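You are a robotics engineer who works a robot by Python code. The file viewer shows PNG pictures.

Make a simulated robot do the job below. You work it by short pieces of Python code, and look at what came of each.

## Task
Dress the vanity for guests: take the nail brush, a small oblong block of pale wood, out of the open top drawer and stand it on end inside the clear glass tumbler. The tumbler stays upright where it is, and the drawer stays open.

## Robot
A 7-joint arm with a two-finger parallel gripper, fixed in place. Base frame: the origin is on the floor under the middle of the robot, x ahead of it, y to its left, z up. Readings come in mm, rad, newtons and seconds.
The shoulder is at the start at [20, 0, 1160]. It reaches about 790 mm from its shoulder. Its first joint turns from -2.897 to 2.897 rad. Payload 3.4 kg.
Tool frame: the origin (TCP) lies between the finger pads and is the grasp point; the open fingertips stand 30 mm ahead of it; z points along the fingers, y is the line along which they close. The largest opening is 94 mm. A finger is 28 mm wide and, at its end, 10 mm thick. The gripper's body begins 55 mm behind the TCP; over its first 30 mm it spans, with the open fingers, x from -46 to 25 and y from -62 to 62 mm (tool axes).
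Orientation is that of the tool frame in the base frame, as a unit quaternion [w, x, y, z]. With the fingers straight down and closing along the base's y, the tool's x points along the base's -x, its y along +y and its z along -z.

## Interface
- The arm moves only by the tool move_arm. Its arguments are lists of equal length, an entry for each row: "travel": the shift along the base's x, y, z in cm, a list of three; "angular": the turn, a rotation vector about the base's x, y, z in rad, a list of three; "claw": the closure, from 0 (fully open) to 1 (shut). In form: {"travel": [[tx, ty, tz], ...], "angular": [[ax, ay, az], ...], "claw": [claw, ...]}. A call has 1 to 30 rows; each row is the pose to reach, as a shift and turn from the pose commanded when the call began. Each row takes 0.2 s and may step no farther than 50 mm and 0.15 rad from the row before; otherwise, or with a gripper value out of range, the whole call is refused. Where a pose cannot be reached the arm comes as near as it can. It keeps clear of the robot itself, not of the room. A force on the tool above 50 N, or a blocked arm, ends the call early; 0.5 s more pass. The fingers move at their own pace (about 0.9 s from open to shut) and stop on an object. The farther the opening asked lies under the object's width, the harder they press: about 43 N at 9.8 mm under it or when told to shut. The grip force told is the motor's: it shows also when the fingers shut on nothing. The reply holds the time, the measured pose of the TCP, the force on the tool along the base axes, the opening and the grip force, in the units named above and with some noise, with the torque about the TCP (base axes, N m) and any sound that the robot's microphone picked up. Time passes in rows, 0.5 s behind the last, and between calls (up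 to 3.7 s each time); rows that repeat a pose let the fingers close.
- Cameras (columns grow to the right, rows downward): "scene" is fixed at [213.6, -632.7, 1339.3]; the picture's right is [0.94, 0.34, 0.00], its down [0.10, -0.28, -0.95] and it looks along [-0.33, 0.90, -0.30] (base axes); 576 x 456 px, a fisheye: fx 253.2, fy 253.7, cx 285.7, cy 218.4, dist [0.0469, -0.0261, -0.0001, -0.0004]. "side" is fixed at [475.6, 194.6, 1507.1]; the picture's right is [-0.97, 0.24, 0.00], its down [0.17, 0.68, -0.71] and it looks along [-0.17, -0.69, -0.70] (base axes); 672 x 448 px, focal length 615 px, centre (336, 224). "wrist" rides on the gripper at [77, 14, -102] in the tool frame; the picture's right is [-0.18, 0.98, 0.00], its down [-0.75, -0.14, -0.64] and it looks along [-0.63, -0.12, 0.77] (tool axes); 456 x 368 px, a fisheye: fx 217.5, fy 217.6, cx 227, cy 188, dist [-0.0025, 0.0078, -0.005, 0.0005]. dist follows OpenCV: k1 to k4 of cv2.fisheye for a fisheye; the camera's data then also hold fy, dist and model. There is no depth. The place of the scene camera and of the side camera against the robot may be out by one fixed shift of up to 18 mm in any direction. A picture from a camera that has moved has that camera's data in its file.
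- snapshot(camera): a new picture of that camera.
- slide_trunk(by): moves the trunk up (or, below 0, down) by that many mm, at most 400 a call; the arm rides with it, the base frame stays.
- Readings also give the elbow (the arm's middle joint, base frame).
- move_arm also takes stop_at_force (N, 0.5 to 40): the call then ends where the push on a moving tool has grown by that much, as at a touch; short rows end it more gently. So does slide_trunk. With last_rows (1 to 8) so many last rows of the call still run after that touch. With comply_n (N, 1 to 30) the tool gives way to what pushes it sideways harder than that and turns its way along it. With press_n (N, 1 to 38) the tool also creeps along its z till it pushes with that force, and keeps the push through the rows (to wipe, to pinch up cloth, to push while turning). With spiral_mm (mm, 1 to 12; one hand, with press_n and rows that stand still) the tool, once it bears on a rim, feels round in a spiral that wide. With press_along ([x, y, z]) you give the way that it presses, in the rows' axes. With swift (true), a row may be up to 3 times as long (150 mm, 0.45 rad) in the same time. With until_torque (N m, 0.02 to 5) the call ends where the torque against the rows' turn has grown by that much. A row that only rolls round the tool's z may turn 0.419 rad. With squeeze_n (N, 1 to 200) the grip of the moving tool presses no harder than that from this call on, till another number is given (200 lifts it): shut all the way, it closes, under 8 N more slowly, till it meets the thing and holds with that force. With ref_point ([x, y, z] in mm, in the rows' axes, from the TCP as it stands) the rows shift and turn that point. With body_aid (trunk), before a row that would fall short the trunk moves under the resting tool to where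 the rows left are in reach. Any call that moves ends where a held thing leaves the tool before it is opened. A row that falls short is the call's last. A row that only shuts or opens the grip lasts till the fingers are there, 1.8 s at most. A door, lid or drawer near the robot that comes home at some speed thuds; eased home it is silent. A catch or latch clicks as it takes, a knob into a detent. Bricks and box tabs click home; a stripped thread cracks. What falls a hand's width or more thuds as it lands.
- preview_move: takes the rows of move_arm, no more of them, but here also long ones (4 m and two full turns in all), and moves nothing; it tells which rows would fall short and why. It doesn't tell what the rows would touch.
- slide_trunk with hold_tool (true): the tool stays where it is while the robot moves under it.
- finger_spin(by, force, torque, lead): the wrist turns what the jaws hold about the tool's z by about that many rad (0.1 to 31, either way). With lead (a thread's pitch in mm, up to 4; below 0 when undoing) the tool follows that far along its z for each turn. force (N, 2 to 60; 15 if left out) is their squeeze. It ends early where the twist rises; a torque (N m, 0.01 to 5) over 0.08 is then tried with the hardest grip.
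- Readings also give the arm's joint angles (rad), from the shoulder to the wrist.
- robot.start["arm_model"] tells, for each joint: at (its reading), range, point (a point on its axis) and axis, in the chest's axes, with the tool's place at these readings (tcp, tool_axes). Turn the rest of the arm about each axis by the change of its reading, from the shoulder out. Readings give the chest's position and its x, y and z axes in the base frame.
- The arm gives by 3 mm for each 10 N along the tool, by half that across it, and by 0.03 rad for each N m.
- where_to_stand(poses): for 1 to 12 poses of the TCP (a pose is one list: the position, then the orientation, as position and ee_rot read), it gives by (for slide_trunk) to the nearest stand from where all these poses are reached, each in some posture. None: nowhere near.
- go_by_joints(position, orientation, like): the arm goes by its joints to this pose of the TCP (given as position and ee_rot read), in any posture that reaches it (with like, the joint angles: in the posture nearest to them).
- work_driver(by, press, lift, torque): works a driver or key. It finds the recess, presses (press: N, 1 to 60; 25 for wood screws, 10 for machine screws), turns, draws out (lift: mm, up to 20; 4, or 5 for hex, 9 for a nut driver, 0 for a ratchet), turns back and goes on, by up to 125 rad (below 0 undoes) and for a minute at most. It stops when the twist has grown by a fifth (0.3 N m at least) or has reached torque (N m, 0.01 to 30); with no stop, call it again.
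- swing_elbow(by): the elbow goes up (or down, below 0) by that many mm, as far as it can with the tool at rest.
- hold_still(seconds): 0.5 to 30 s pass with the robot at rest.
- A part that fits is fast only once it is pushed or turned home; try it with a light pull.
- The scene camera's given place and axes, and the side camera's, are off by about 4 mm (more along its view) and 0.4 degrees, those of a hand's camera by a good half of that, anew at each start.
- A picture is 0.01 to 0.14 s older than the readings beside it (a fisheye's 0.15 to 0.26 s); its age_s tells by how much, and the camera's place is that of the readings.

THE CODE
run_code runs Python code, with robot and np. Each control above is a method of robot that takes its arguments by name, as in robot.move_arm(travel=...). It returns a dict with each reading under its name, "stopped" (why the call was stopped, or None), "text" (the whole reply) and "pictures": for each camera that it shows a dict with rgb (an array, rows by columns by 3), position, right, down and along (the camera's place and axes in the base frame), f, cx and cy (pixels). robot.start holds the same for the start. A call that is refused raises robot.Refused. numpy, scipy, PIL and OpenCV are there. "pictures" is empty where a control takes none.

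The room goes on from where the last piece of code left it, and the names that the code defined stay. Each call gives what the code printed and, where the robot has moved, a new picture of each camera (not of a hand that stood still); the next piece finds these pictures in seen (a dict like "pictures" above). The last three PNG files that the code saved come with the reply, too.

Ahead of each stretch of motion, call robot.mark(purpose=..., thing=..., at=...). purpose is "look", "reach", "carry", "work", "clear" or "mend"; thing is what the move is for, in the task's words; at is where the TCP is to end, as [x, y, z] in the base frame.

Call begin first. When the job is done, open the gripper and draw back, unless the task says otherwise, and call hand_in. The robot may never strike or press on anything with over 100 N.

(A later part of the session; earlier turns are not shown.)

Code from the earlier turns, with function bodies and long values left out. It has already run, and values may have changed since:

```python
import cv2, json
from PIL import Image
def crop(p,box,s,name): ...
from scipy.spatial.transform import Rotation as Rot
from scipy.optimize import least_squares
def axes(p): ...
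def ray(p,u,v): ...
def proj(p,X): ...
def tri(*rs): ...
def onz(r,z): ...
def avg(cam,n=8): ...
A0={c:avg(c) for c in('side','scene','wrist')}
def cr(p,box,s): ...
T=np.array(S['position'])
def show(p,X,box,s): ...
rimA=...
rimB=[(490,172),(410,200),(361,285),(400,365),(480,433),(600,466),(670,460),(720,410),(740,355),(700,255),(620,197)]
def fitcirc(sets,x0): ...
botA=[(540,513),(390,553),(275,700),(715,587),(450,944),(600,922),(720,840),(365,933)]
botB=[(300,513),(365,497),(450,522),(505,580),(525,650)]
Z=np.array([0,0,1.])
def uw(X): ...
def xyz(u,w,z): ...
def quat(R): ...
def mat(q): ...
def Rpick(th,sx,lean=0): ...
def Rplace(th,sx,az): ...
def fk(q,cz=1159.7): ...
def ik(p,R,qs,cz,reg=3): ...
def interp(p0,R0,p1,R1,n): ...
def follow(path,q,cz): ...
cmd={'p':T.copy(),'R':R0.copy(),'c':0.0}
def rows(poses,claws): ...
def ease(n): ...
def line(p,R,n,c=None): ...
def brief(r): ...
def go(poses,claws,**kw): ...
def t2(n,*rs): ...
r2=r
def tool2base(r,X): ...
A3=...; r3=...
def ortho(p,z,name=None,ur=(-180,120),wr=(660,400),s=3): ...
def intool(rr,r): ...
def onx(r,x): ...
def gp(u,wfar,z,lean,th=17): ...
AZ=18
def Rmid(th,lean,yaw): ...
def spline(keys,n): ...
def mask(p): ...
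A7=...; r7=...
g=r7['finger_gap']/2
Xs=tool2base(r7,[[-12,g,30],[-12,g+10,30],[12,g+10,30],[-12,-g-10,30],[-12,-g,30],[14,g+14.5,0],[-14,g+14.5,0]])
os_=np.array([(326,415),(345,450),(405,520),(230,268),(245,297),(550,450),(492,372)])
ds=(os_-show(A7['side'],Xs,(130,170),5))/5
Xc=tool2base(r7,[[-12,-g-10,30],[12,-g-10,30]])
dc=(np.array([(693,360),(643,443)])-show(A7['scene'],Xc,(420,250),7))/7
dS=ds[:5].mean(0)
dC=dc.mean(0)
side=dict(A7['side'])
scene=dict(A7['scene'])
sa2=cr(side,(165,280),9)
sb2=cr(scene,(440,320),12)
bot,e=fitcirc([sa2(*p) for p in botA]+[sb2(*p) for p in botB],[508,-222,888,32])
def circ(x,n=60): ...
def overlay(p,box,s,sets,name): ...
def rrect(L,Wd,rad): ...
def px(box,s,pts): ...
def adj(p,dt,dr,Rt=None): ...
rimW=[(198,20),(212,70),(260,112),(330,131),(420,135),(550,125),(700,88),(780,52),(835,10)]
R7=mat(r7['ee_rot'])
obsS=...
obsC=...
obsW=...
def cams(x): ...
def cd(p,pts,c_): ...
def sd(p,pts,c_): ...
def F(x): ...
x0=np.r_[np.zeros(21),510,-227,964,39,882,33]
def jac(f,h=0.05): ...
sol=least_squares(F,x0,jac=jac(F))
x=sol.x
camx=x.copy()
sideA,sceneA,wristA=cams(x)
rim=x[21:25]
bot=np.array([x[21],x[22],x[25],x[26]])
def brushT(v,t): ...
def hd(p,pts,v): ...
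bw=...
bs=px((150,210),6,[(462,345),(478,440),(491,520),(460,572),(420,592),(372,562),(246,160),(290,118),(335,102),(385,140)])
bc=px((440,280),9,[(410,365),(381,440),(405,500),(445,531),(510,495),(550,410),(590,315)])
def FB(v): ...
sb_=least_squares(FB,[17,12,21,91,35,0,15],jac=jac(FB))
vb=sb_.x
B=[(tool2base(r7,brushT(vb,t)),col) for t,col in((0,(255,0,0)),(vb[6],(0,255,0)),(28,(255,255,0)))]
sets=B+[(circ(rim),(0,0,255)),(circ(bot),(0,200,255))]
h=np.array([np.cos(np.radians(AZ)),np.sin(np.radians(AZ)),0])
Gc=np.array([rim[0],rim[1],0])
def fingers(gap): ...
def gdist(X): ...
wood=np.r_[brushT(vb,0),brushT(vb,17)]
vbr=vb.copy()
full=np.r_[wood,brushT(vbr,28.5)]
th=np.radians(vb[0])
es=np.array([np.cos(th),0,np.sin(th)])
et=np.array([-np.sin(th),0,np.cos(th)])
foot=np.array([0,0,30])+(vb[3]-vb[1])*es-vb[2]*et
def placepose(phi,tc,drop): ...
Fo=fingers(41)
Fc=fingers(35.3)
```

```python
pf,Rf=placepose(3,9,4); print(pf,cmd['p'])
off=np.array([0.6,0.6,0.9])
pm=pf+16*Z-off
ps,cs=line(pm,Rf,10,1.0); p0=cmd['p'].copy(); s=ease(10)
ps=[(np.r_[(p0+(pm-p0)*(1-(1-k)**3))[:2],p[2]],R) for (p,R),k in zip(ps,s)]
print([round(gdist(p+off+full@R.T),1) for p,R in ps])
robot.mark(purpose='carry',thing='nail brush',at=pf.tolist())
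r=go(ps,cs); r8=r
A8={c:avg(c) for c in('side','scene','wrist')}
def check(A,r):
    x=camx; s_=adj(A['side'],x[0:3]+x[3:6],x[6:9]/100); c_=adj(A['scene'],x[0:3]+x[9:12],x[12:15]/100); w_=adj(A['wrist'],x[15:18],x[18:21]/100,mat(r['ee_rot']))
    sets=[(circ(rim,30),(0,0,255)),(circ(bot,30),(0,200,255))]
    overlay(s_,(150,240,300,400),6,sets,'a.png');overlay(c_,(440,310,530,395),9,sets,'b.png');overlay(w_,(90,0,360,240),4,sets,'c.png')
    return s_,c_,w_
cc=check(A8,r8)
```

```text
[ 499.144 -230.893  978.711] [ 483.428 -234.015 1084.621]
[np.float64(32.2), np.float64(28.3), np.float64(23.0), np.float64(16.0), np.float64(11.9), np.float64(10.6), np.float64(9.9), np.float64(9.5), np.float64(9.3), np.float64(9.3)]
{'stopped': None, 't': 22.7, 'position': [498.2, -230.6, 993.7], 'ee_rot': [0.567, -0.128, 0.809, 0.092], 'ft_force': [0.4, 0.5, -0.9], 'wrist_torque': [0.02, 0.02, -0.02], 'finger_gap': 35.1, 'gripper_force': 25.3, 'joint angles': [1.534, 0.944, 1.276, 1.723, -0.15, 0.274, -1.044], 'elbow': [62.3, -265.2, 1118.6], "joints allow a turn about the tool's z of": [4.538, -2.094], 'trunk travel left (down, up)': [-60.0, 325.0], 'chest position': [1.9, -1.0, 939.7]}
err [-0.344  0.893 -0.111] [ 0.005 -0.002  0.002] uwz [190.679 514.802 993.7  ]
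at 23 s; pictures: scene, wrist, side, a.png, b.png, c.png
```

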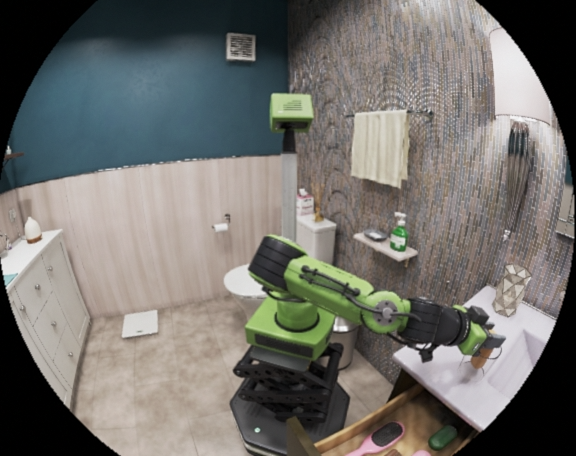

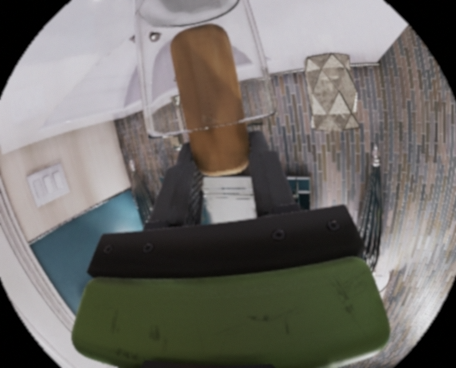

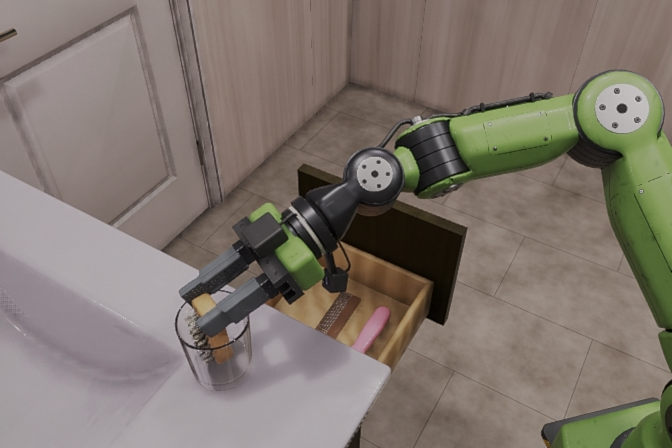

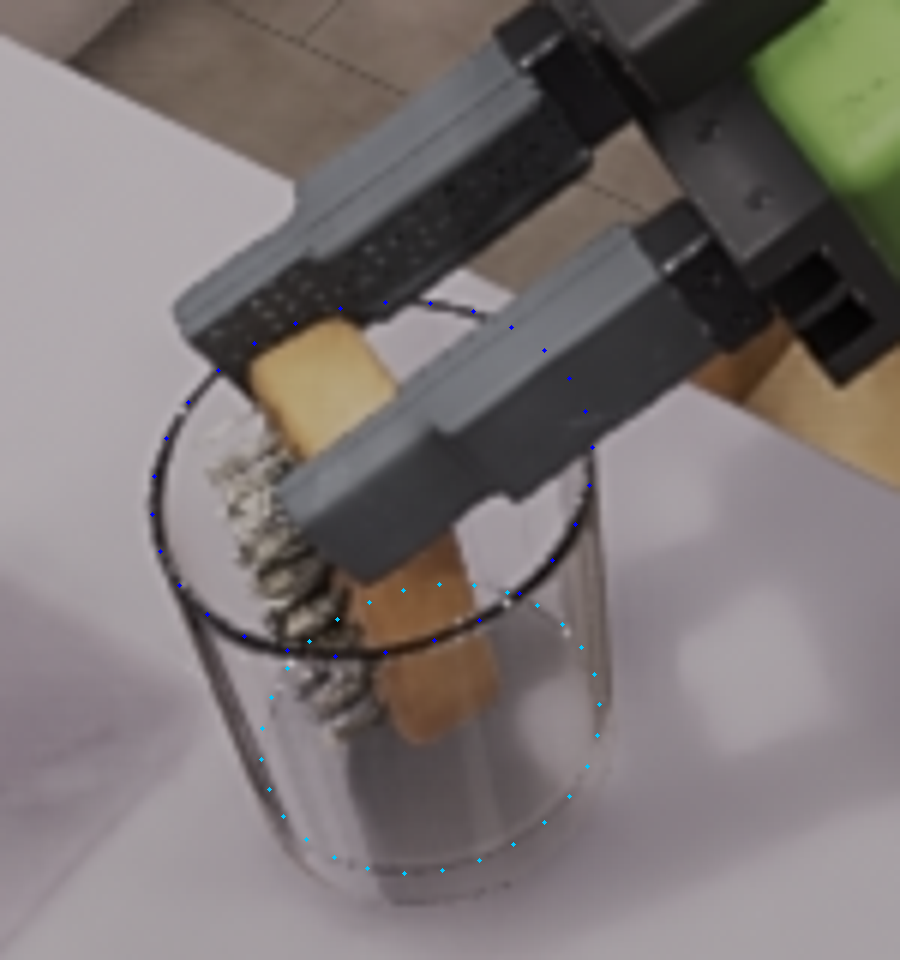

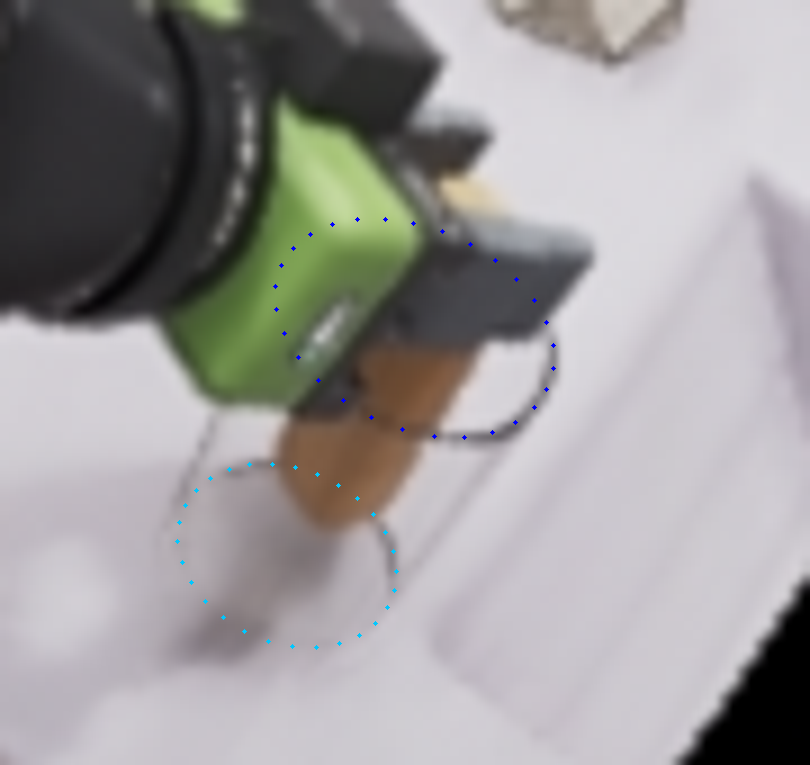

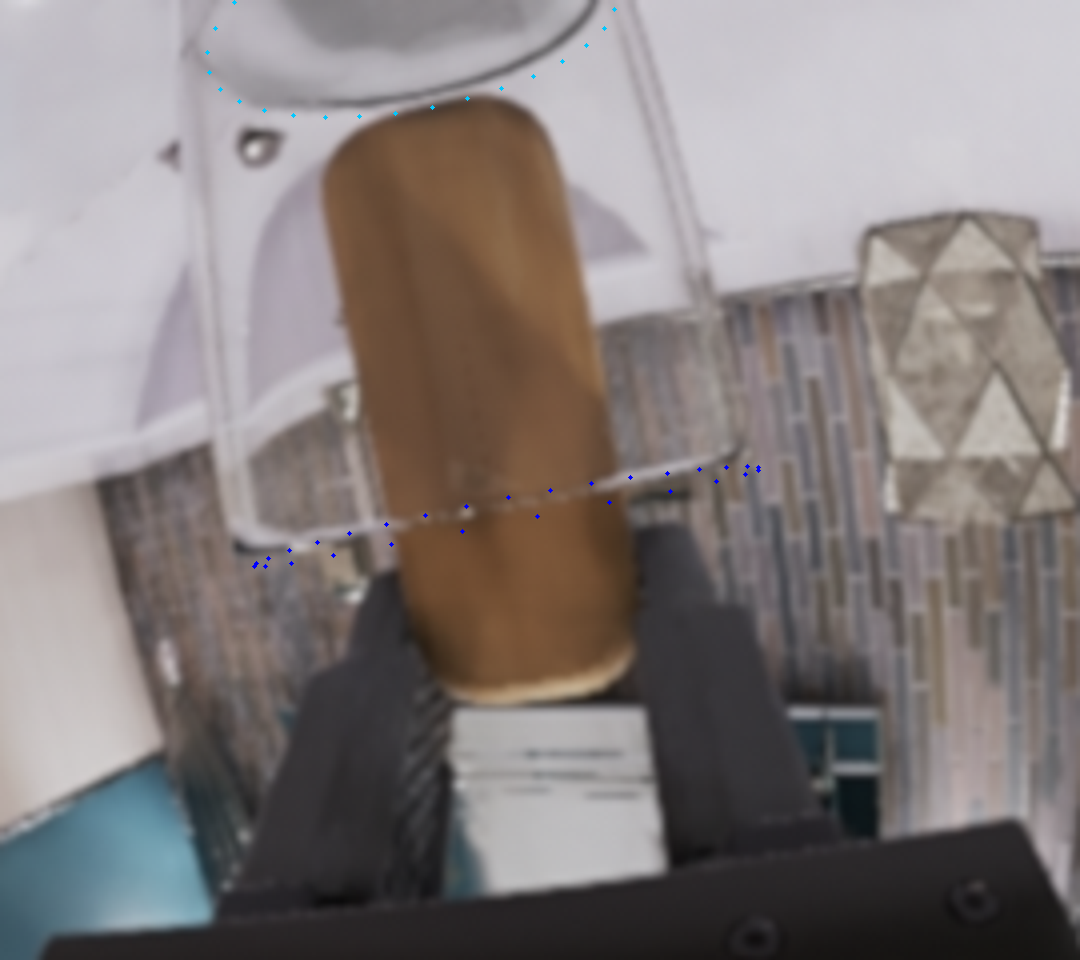

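```python
g=r8['finger_gap']/2
print(show(cc[2],tool2base(r8,[[12,g+10,30],[14,g+14.5,0],[12,-g-10,30],[14,-g-14.5,0]]),(90,0),4),'obs (688,528),(745,606),(365,590),(307,680)')
print(show(cc[0],tool2base(r8,[[12,g+10,30],[14,g+14.5,0],[-12,-g-10,30]]),(150,240),6),'obs (368,588),(520,502),(170,308)')
off=np.array([0.0,0.9,0.3])
pf,Rf=placepose(3,9,2.5)
ps,cs=line(pf-off,Rf,6,1.0)
robot.mark(purpose='carry',thing='nail brush',at=pf.tolist())
r=go(ps,cs,stop_at_force=3); r9=r
A9={c:avg(c) for c in('side','scene','wrist')}
cc=check(A9,r9)
```

```text
[[688.5   528.602]
 [747.878 602.221]
 [374.67  582.751]
 [309.286 674.147]] obs (688,528),(745,606),(365,590),(307,680)
[[361.193 586.29 ]
 [520.308 501.826]
 [170.473 310.084]] obs (368,588),(520,502),(170,308)
{'stopped': None, 't': 24.2, 'position': [499.8, -231.3, 977.3], 'ee_rot': [0.568, -0.128, 0.808, 0.092], 'ft_force': [0.0, -0.7, -0.8], 'wrist_torque': [0.03, -0.05, 0.02], 'finger_gap': 35.1, 'gripper_force': 25.5, 'joint angles': [1.524, 0.97, 1.25, 1.742, -0.161, 0.243, -1.077], 'elbow': [64.7, -271.6, 1112.7], "joints allow a turn about the tool's z of": [4.538, -2.094], 'trunk travel left (down, up)': [-60.0, 325.0], 'chest position': [1.9, -1.0, 939.7]}
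err [0.656 0.493 0.389] [ 0.005 -0.005  0.002] uwz [191.32  516.427 977.3  ]
at 24 s; pictures: scene, wrist, side, a.png, b.png, c.png
```

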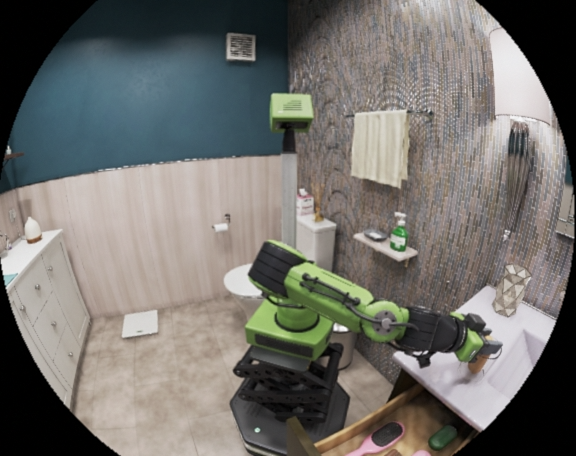

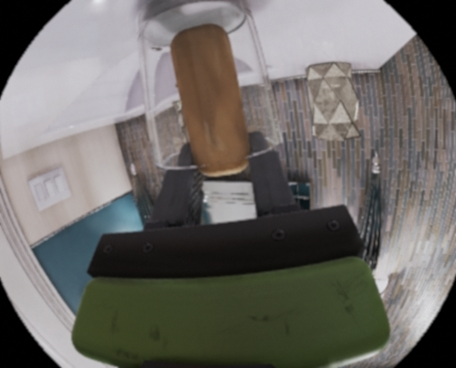

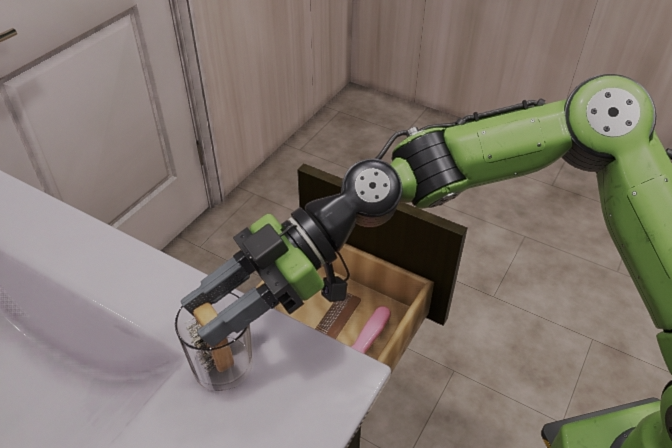

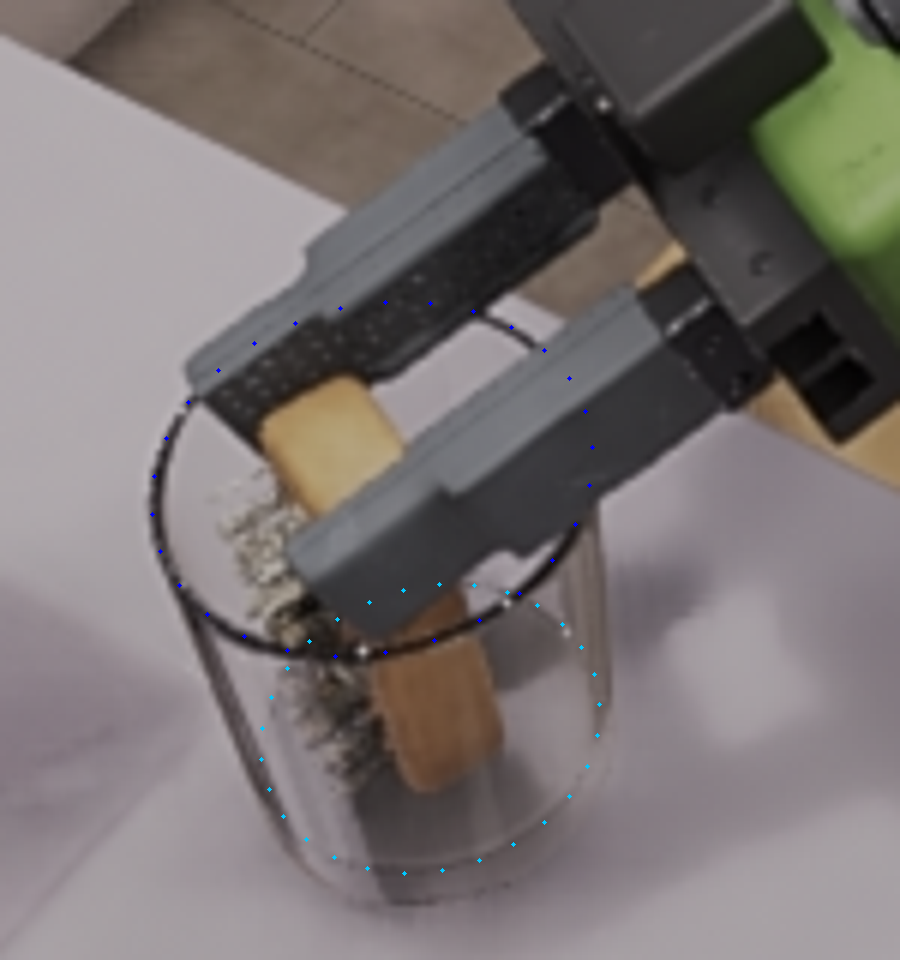

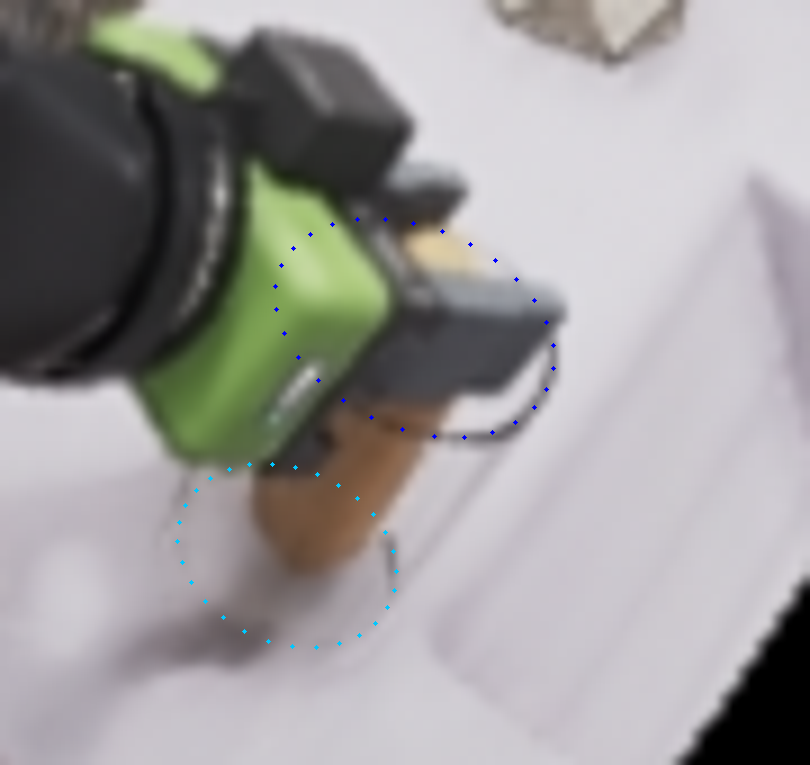

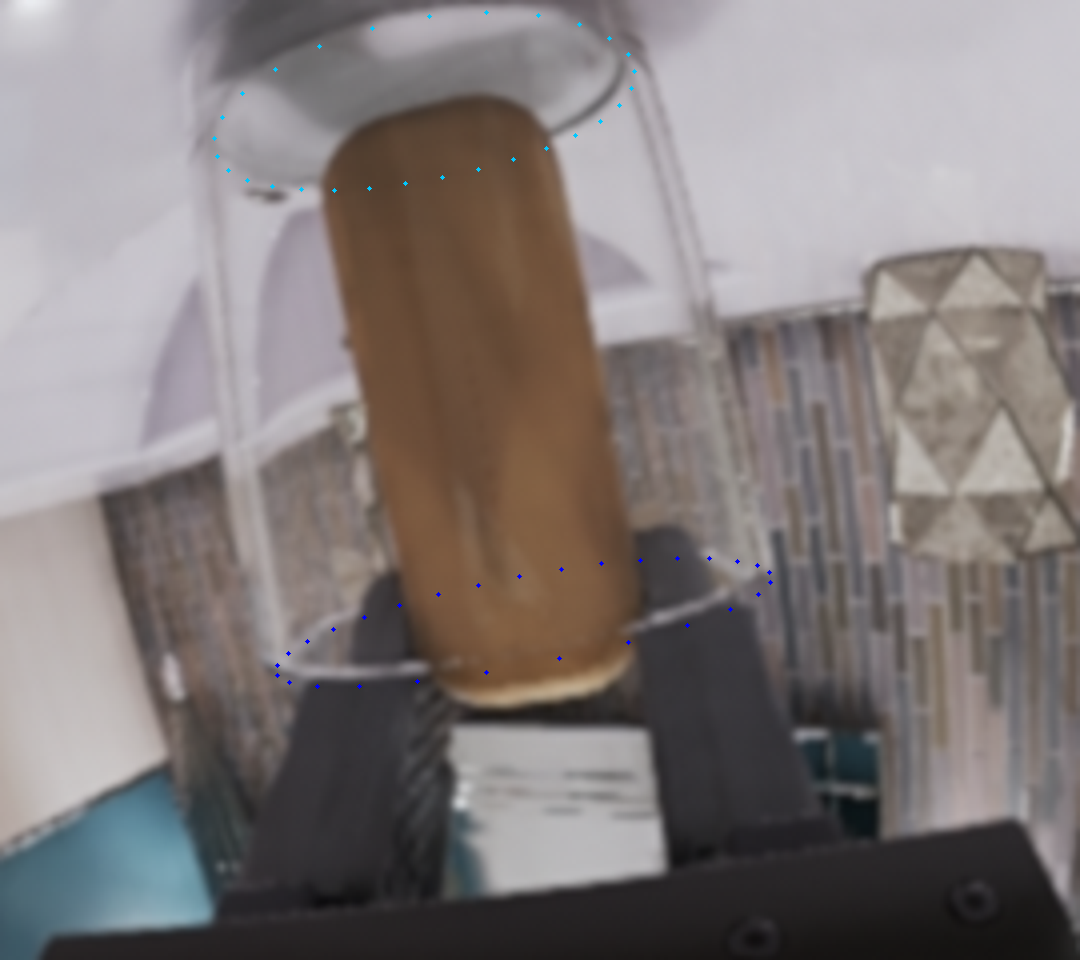

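```python
pend=cmd['p']+90*Z-90*h
robot.mark(purpose='clear',thing='nail brush',at=pend.tolist())
r=go([(cmd['p'],cmd['R'])],[1-40.5/94]); r10=r
A10={c:avg(c,4) for c in('side','scene','wrist')}
cc=check(A10,r10)
```

```text
{'stopped': None, 't': 25.0, 'position': [499.3, -231.5, 976.8], 'ee_rot': [0.567, -0.128, 0.809, 0.093], 'ft_force': [-0.1, 0.8, 0.2], 'mean force': [0.47, -0.19, 0.17], 'wrist_torque': [0.0, -0.03, -0.02], 'finger_gap': 40.2, 'gripper_force': 0.1, 'joint angles': [1.525, 0.972, 1.25, 1.744, -0.161, 0.243, -1.077], 'elbow': [65.2, -269.4, 1110.8], "joints allow a turn about the tool's z of": [4.538, -2.094], 'trunk travel left (down, up)': [-60.0, 325.0], 'chest position': [1.9, -1.0, 939.7]}
err [ 0.156  0.293 -0.111] [ 0.006 -0.002  0.003] uwz [190.824 516.216 976.8  ]
at 25 s; pictures: scene, wrist, side, a.png, b.png, c.png
```

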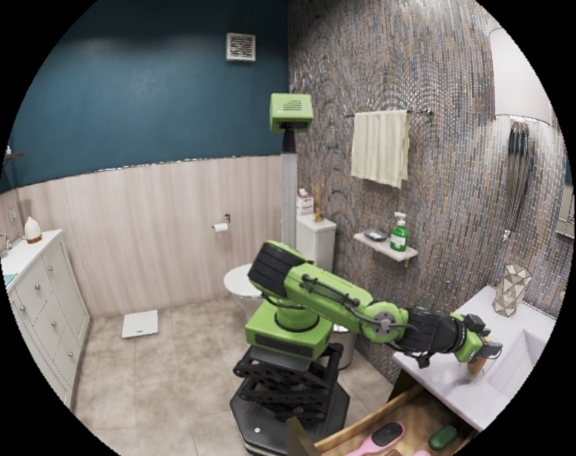

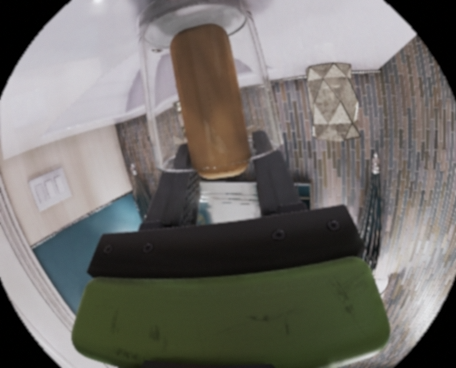

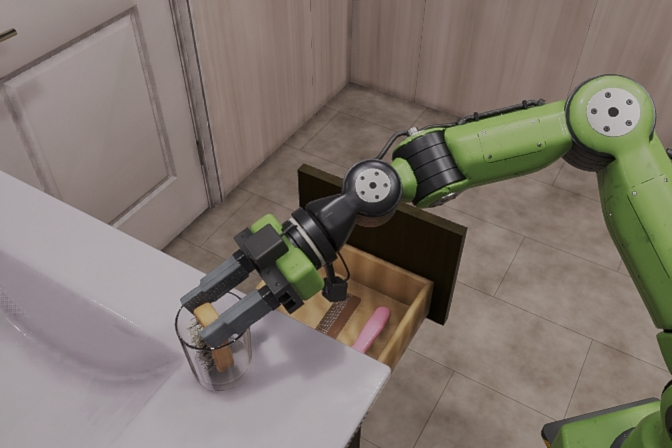

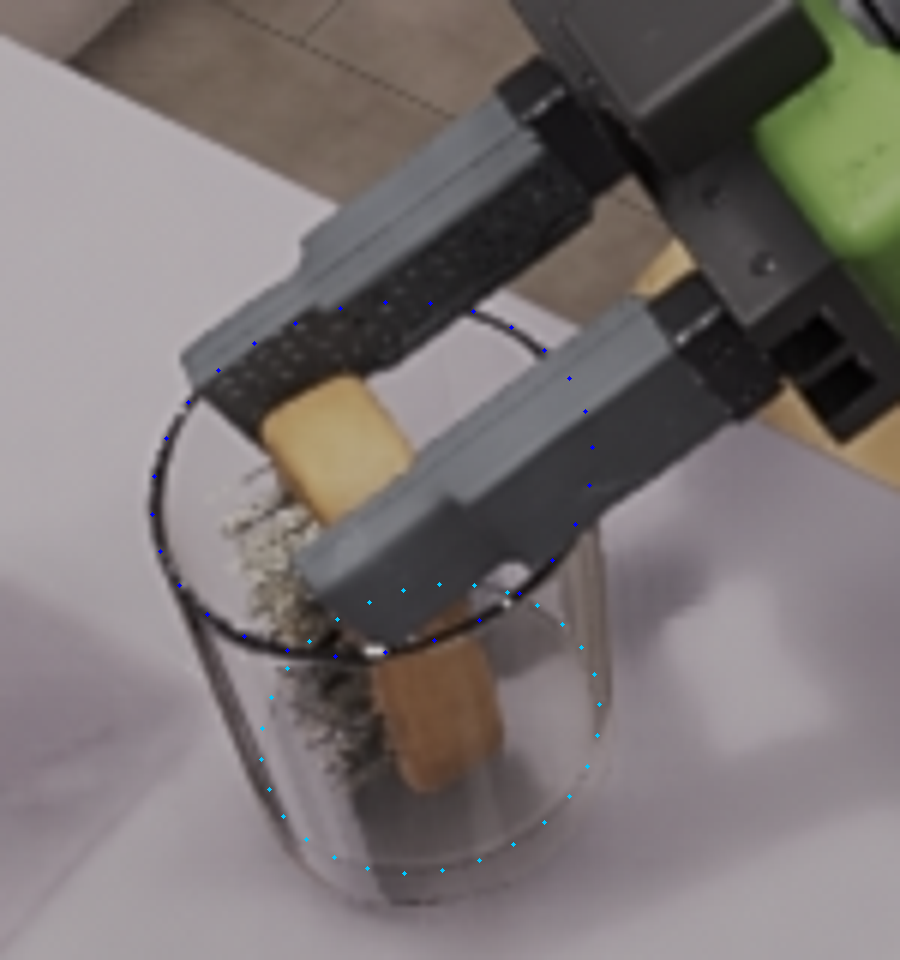

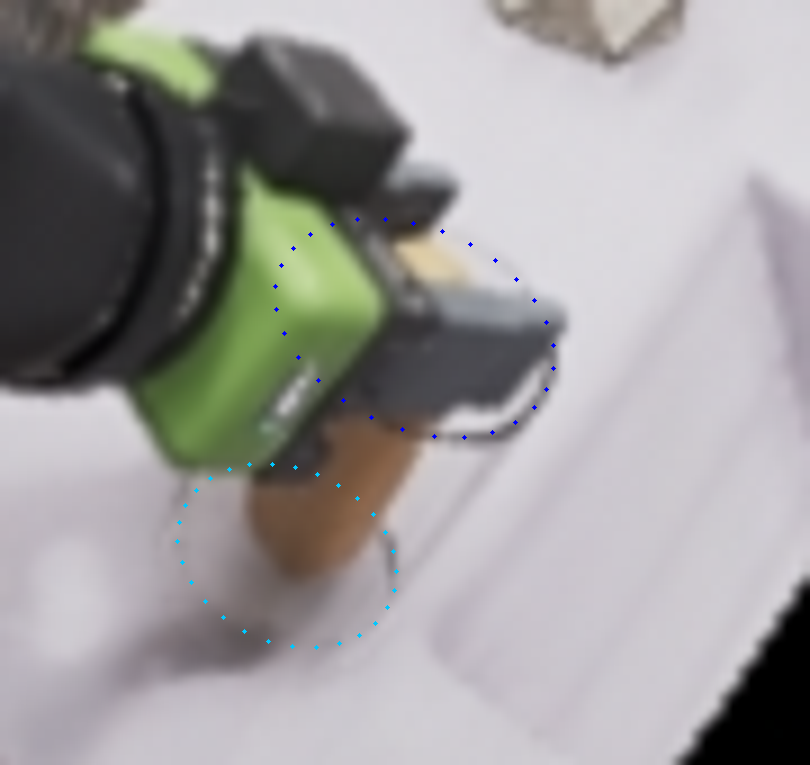

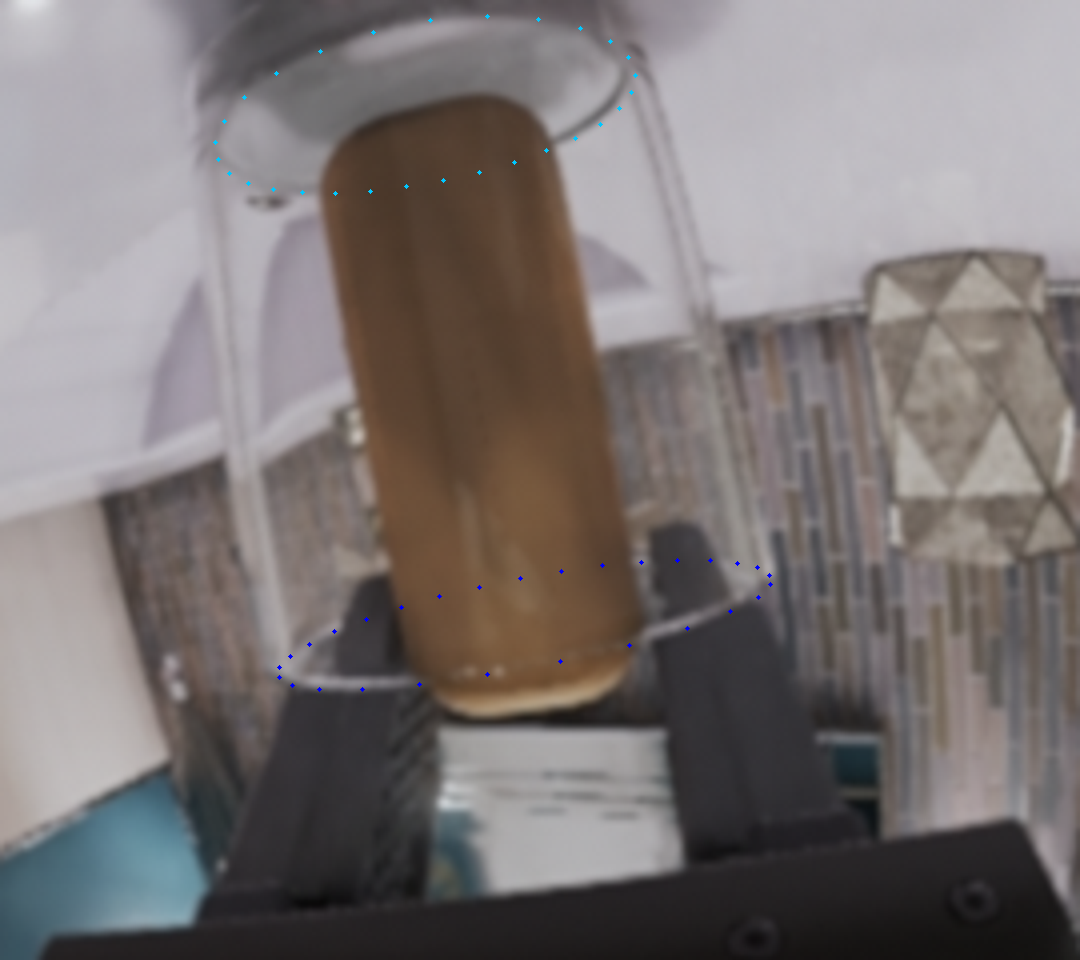

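```python
p0=cmd['p'].copy();R_=cmd['R']
path=spline([(p0,R_),(p0+15*Z,R_),(p0+40*Z-6*h,R_),(p0+75*Z-42*h,R_),(p0+100*Z-90*h,R_)],12)
cs=[cmd['c'] if p[2]-p0[2]<35 else 0.0 for p,R in path]
robot.mark(purpose='clear',thing='nail brush',at=path[-1][0].tolist())
r=go(path,cs); r11=r
A11={c:avg(c,4) for c in('side','scene','wrist')}
cc=check(A11,r11)
Image.fromarray(np.hstack([A0['side']['rgb'][150:420,150:480],A11['side']['rgb'][150:420,150:480]]).astype(np.uint8)).resize((1650,675),Image.BICUBIC).save('c.png')
```

```text
{'stopped': None, 't': 28.1, 'position': [413.4, -259.9, 1077.7], 'ee_rot': [0.565, -0.13, 0.809, 0.092], 'ft_force': [-0.8, 0.3, -0.3], 'wrist_torque': [0.0, -0.01, -0.03], 'finger_gap': 94.1, 'gripper_force': 0.1, 'joint angles': [1.861, 0.812, 1.45, 1.705, -0.25, 0.545, -0.911], 'elbow': [-17.4, -238.1, 1159.5], "joints allow a turn about the tool's z of": [4.363, -2.269], 'trunk travel left (down, up)': [-60.0, 325.0], 'chest position': [-0.6, -0.2, 940.1]}
err [-0.149 -0.295  0.789] [0.002 0.001 0.006] uwz [ 109.887  475.786 1077.7  ]
at 28 s; pictures: scene, wrist, side, a.png, b.png, c.png
```

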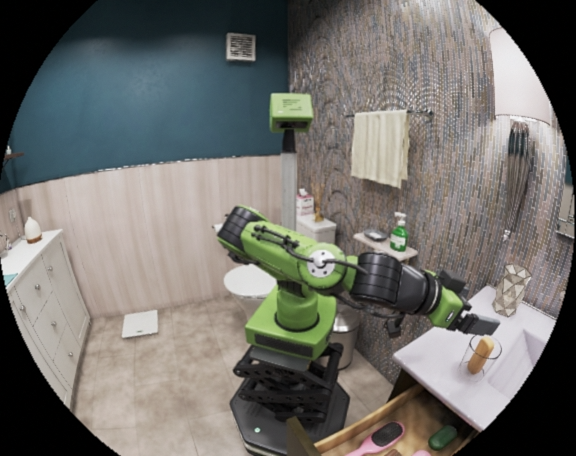

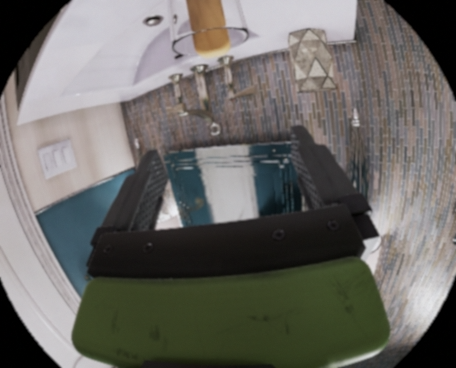

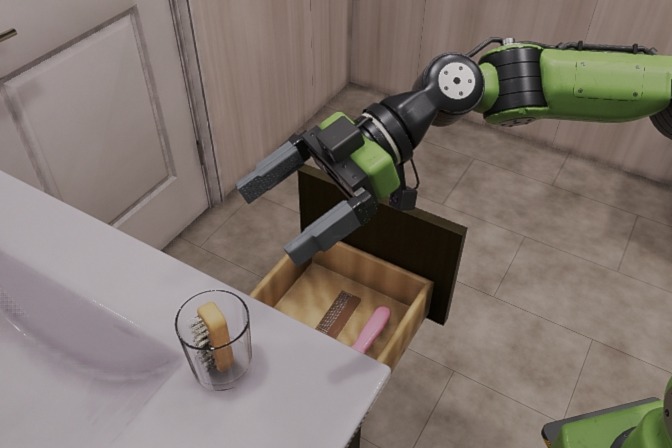

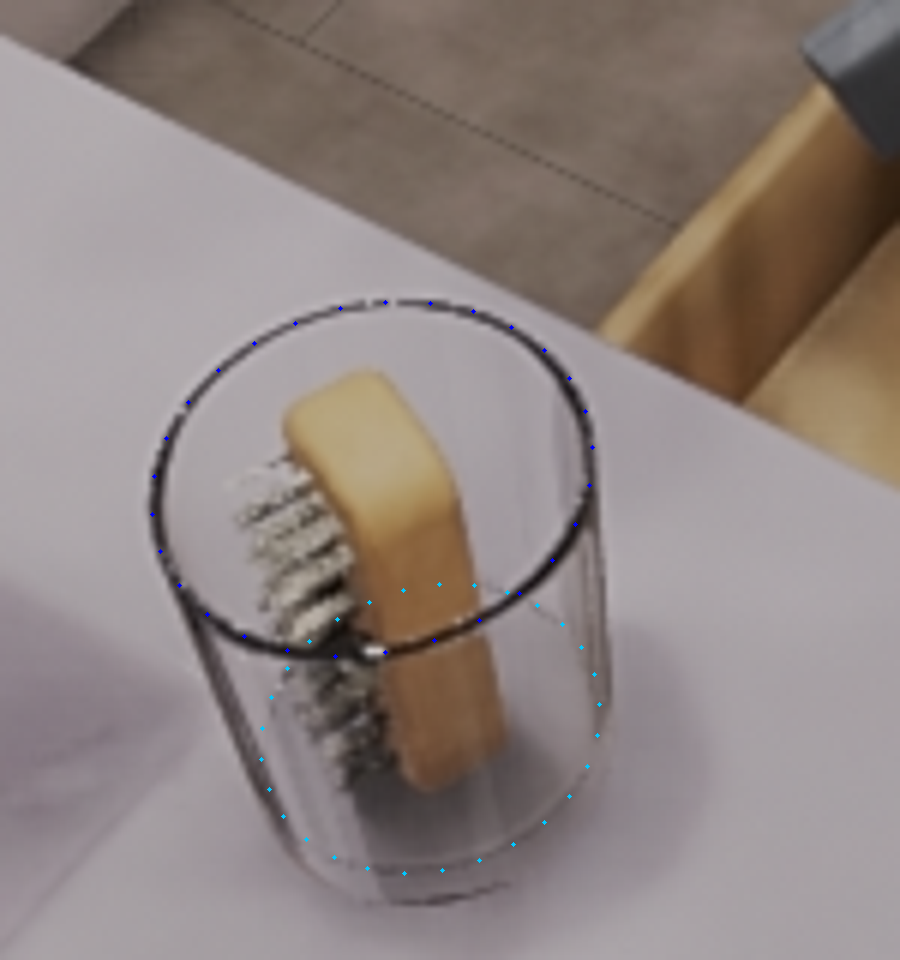

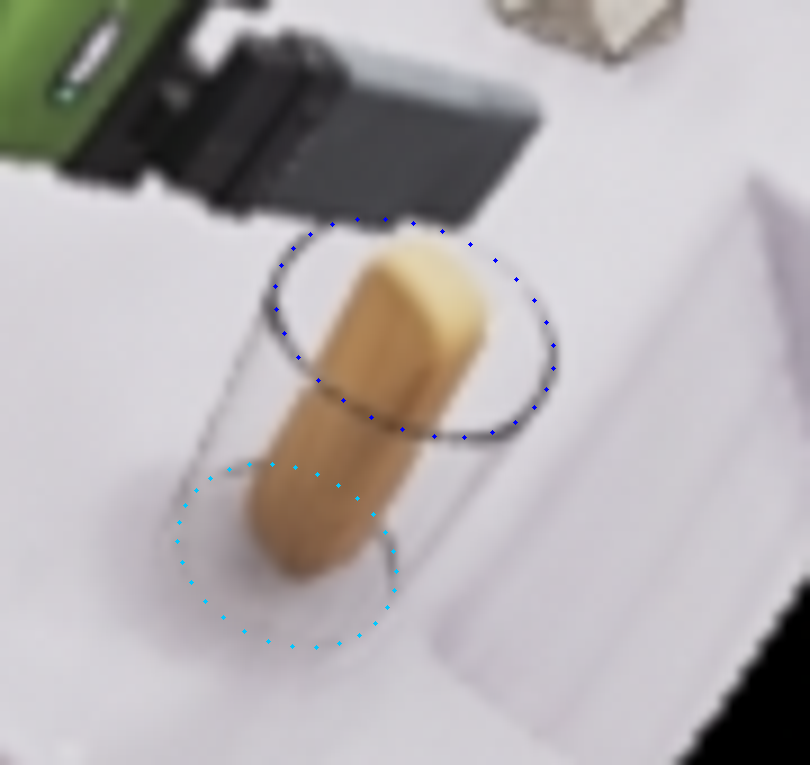

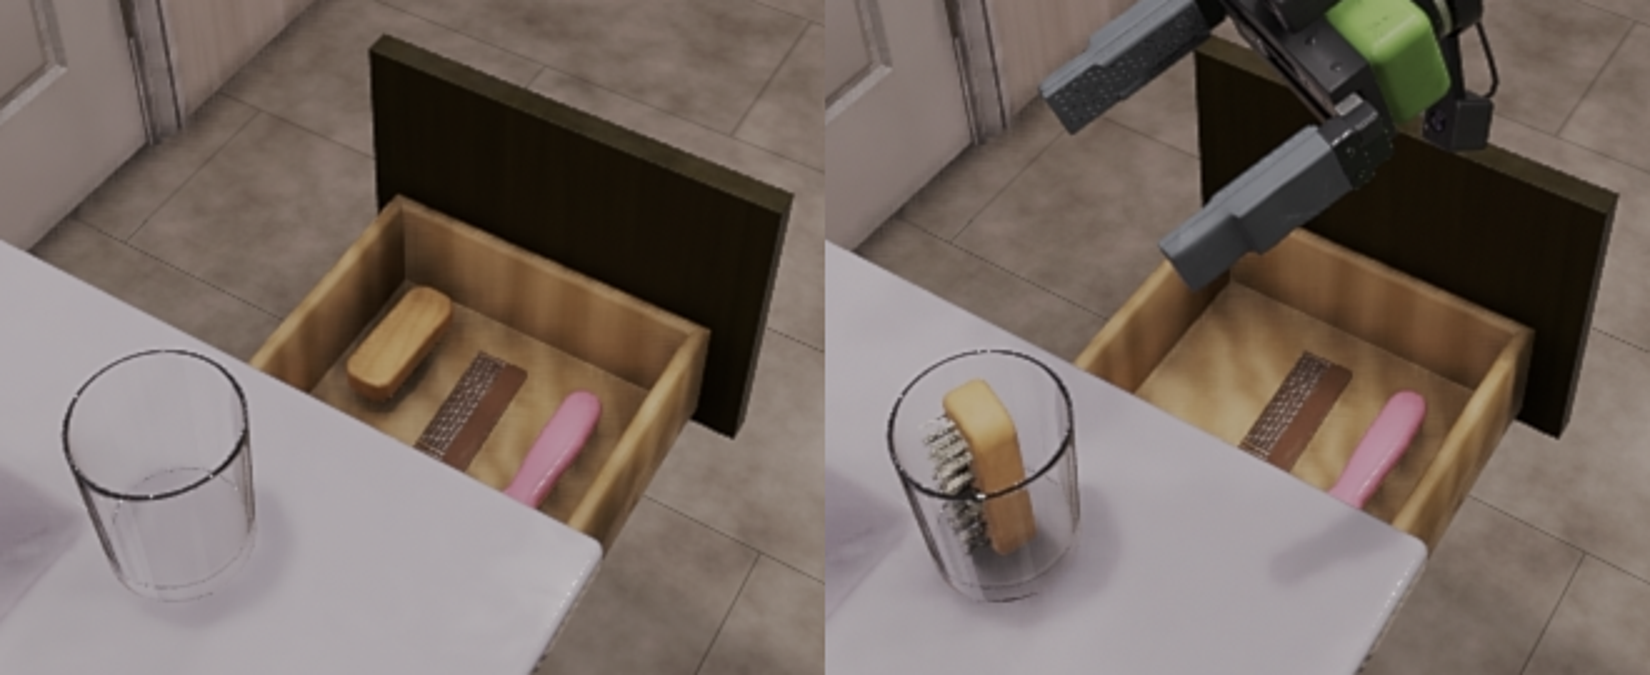

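Request:
hand_in()

```text
Handed in.
```

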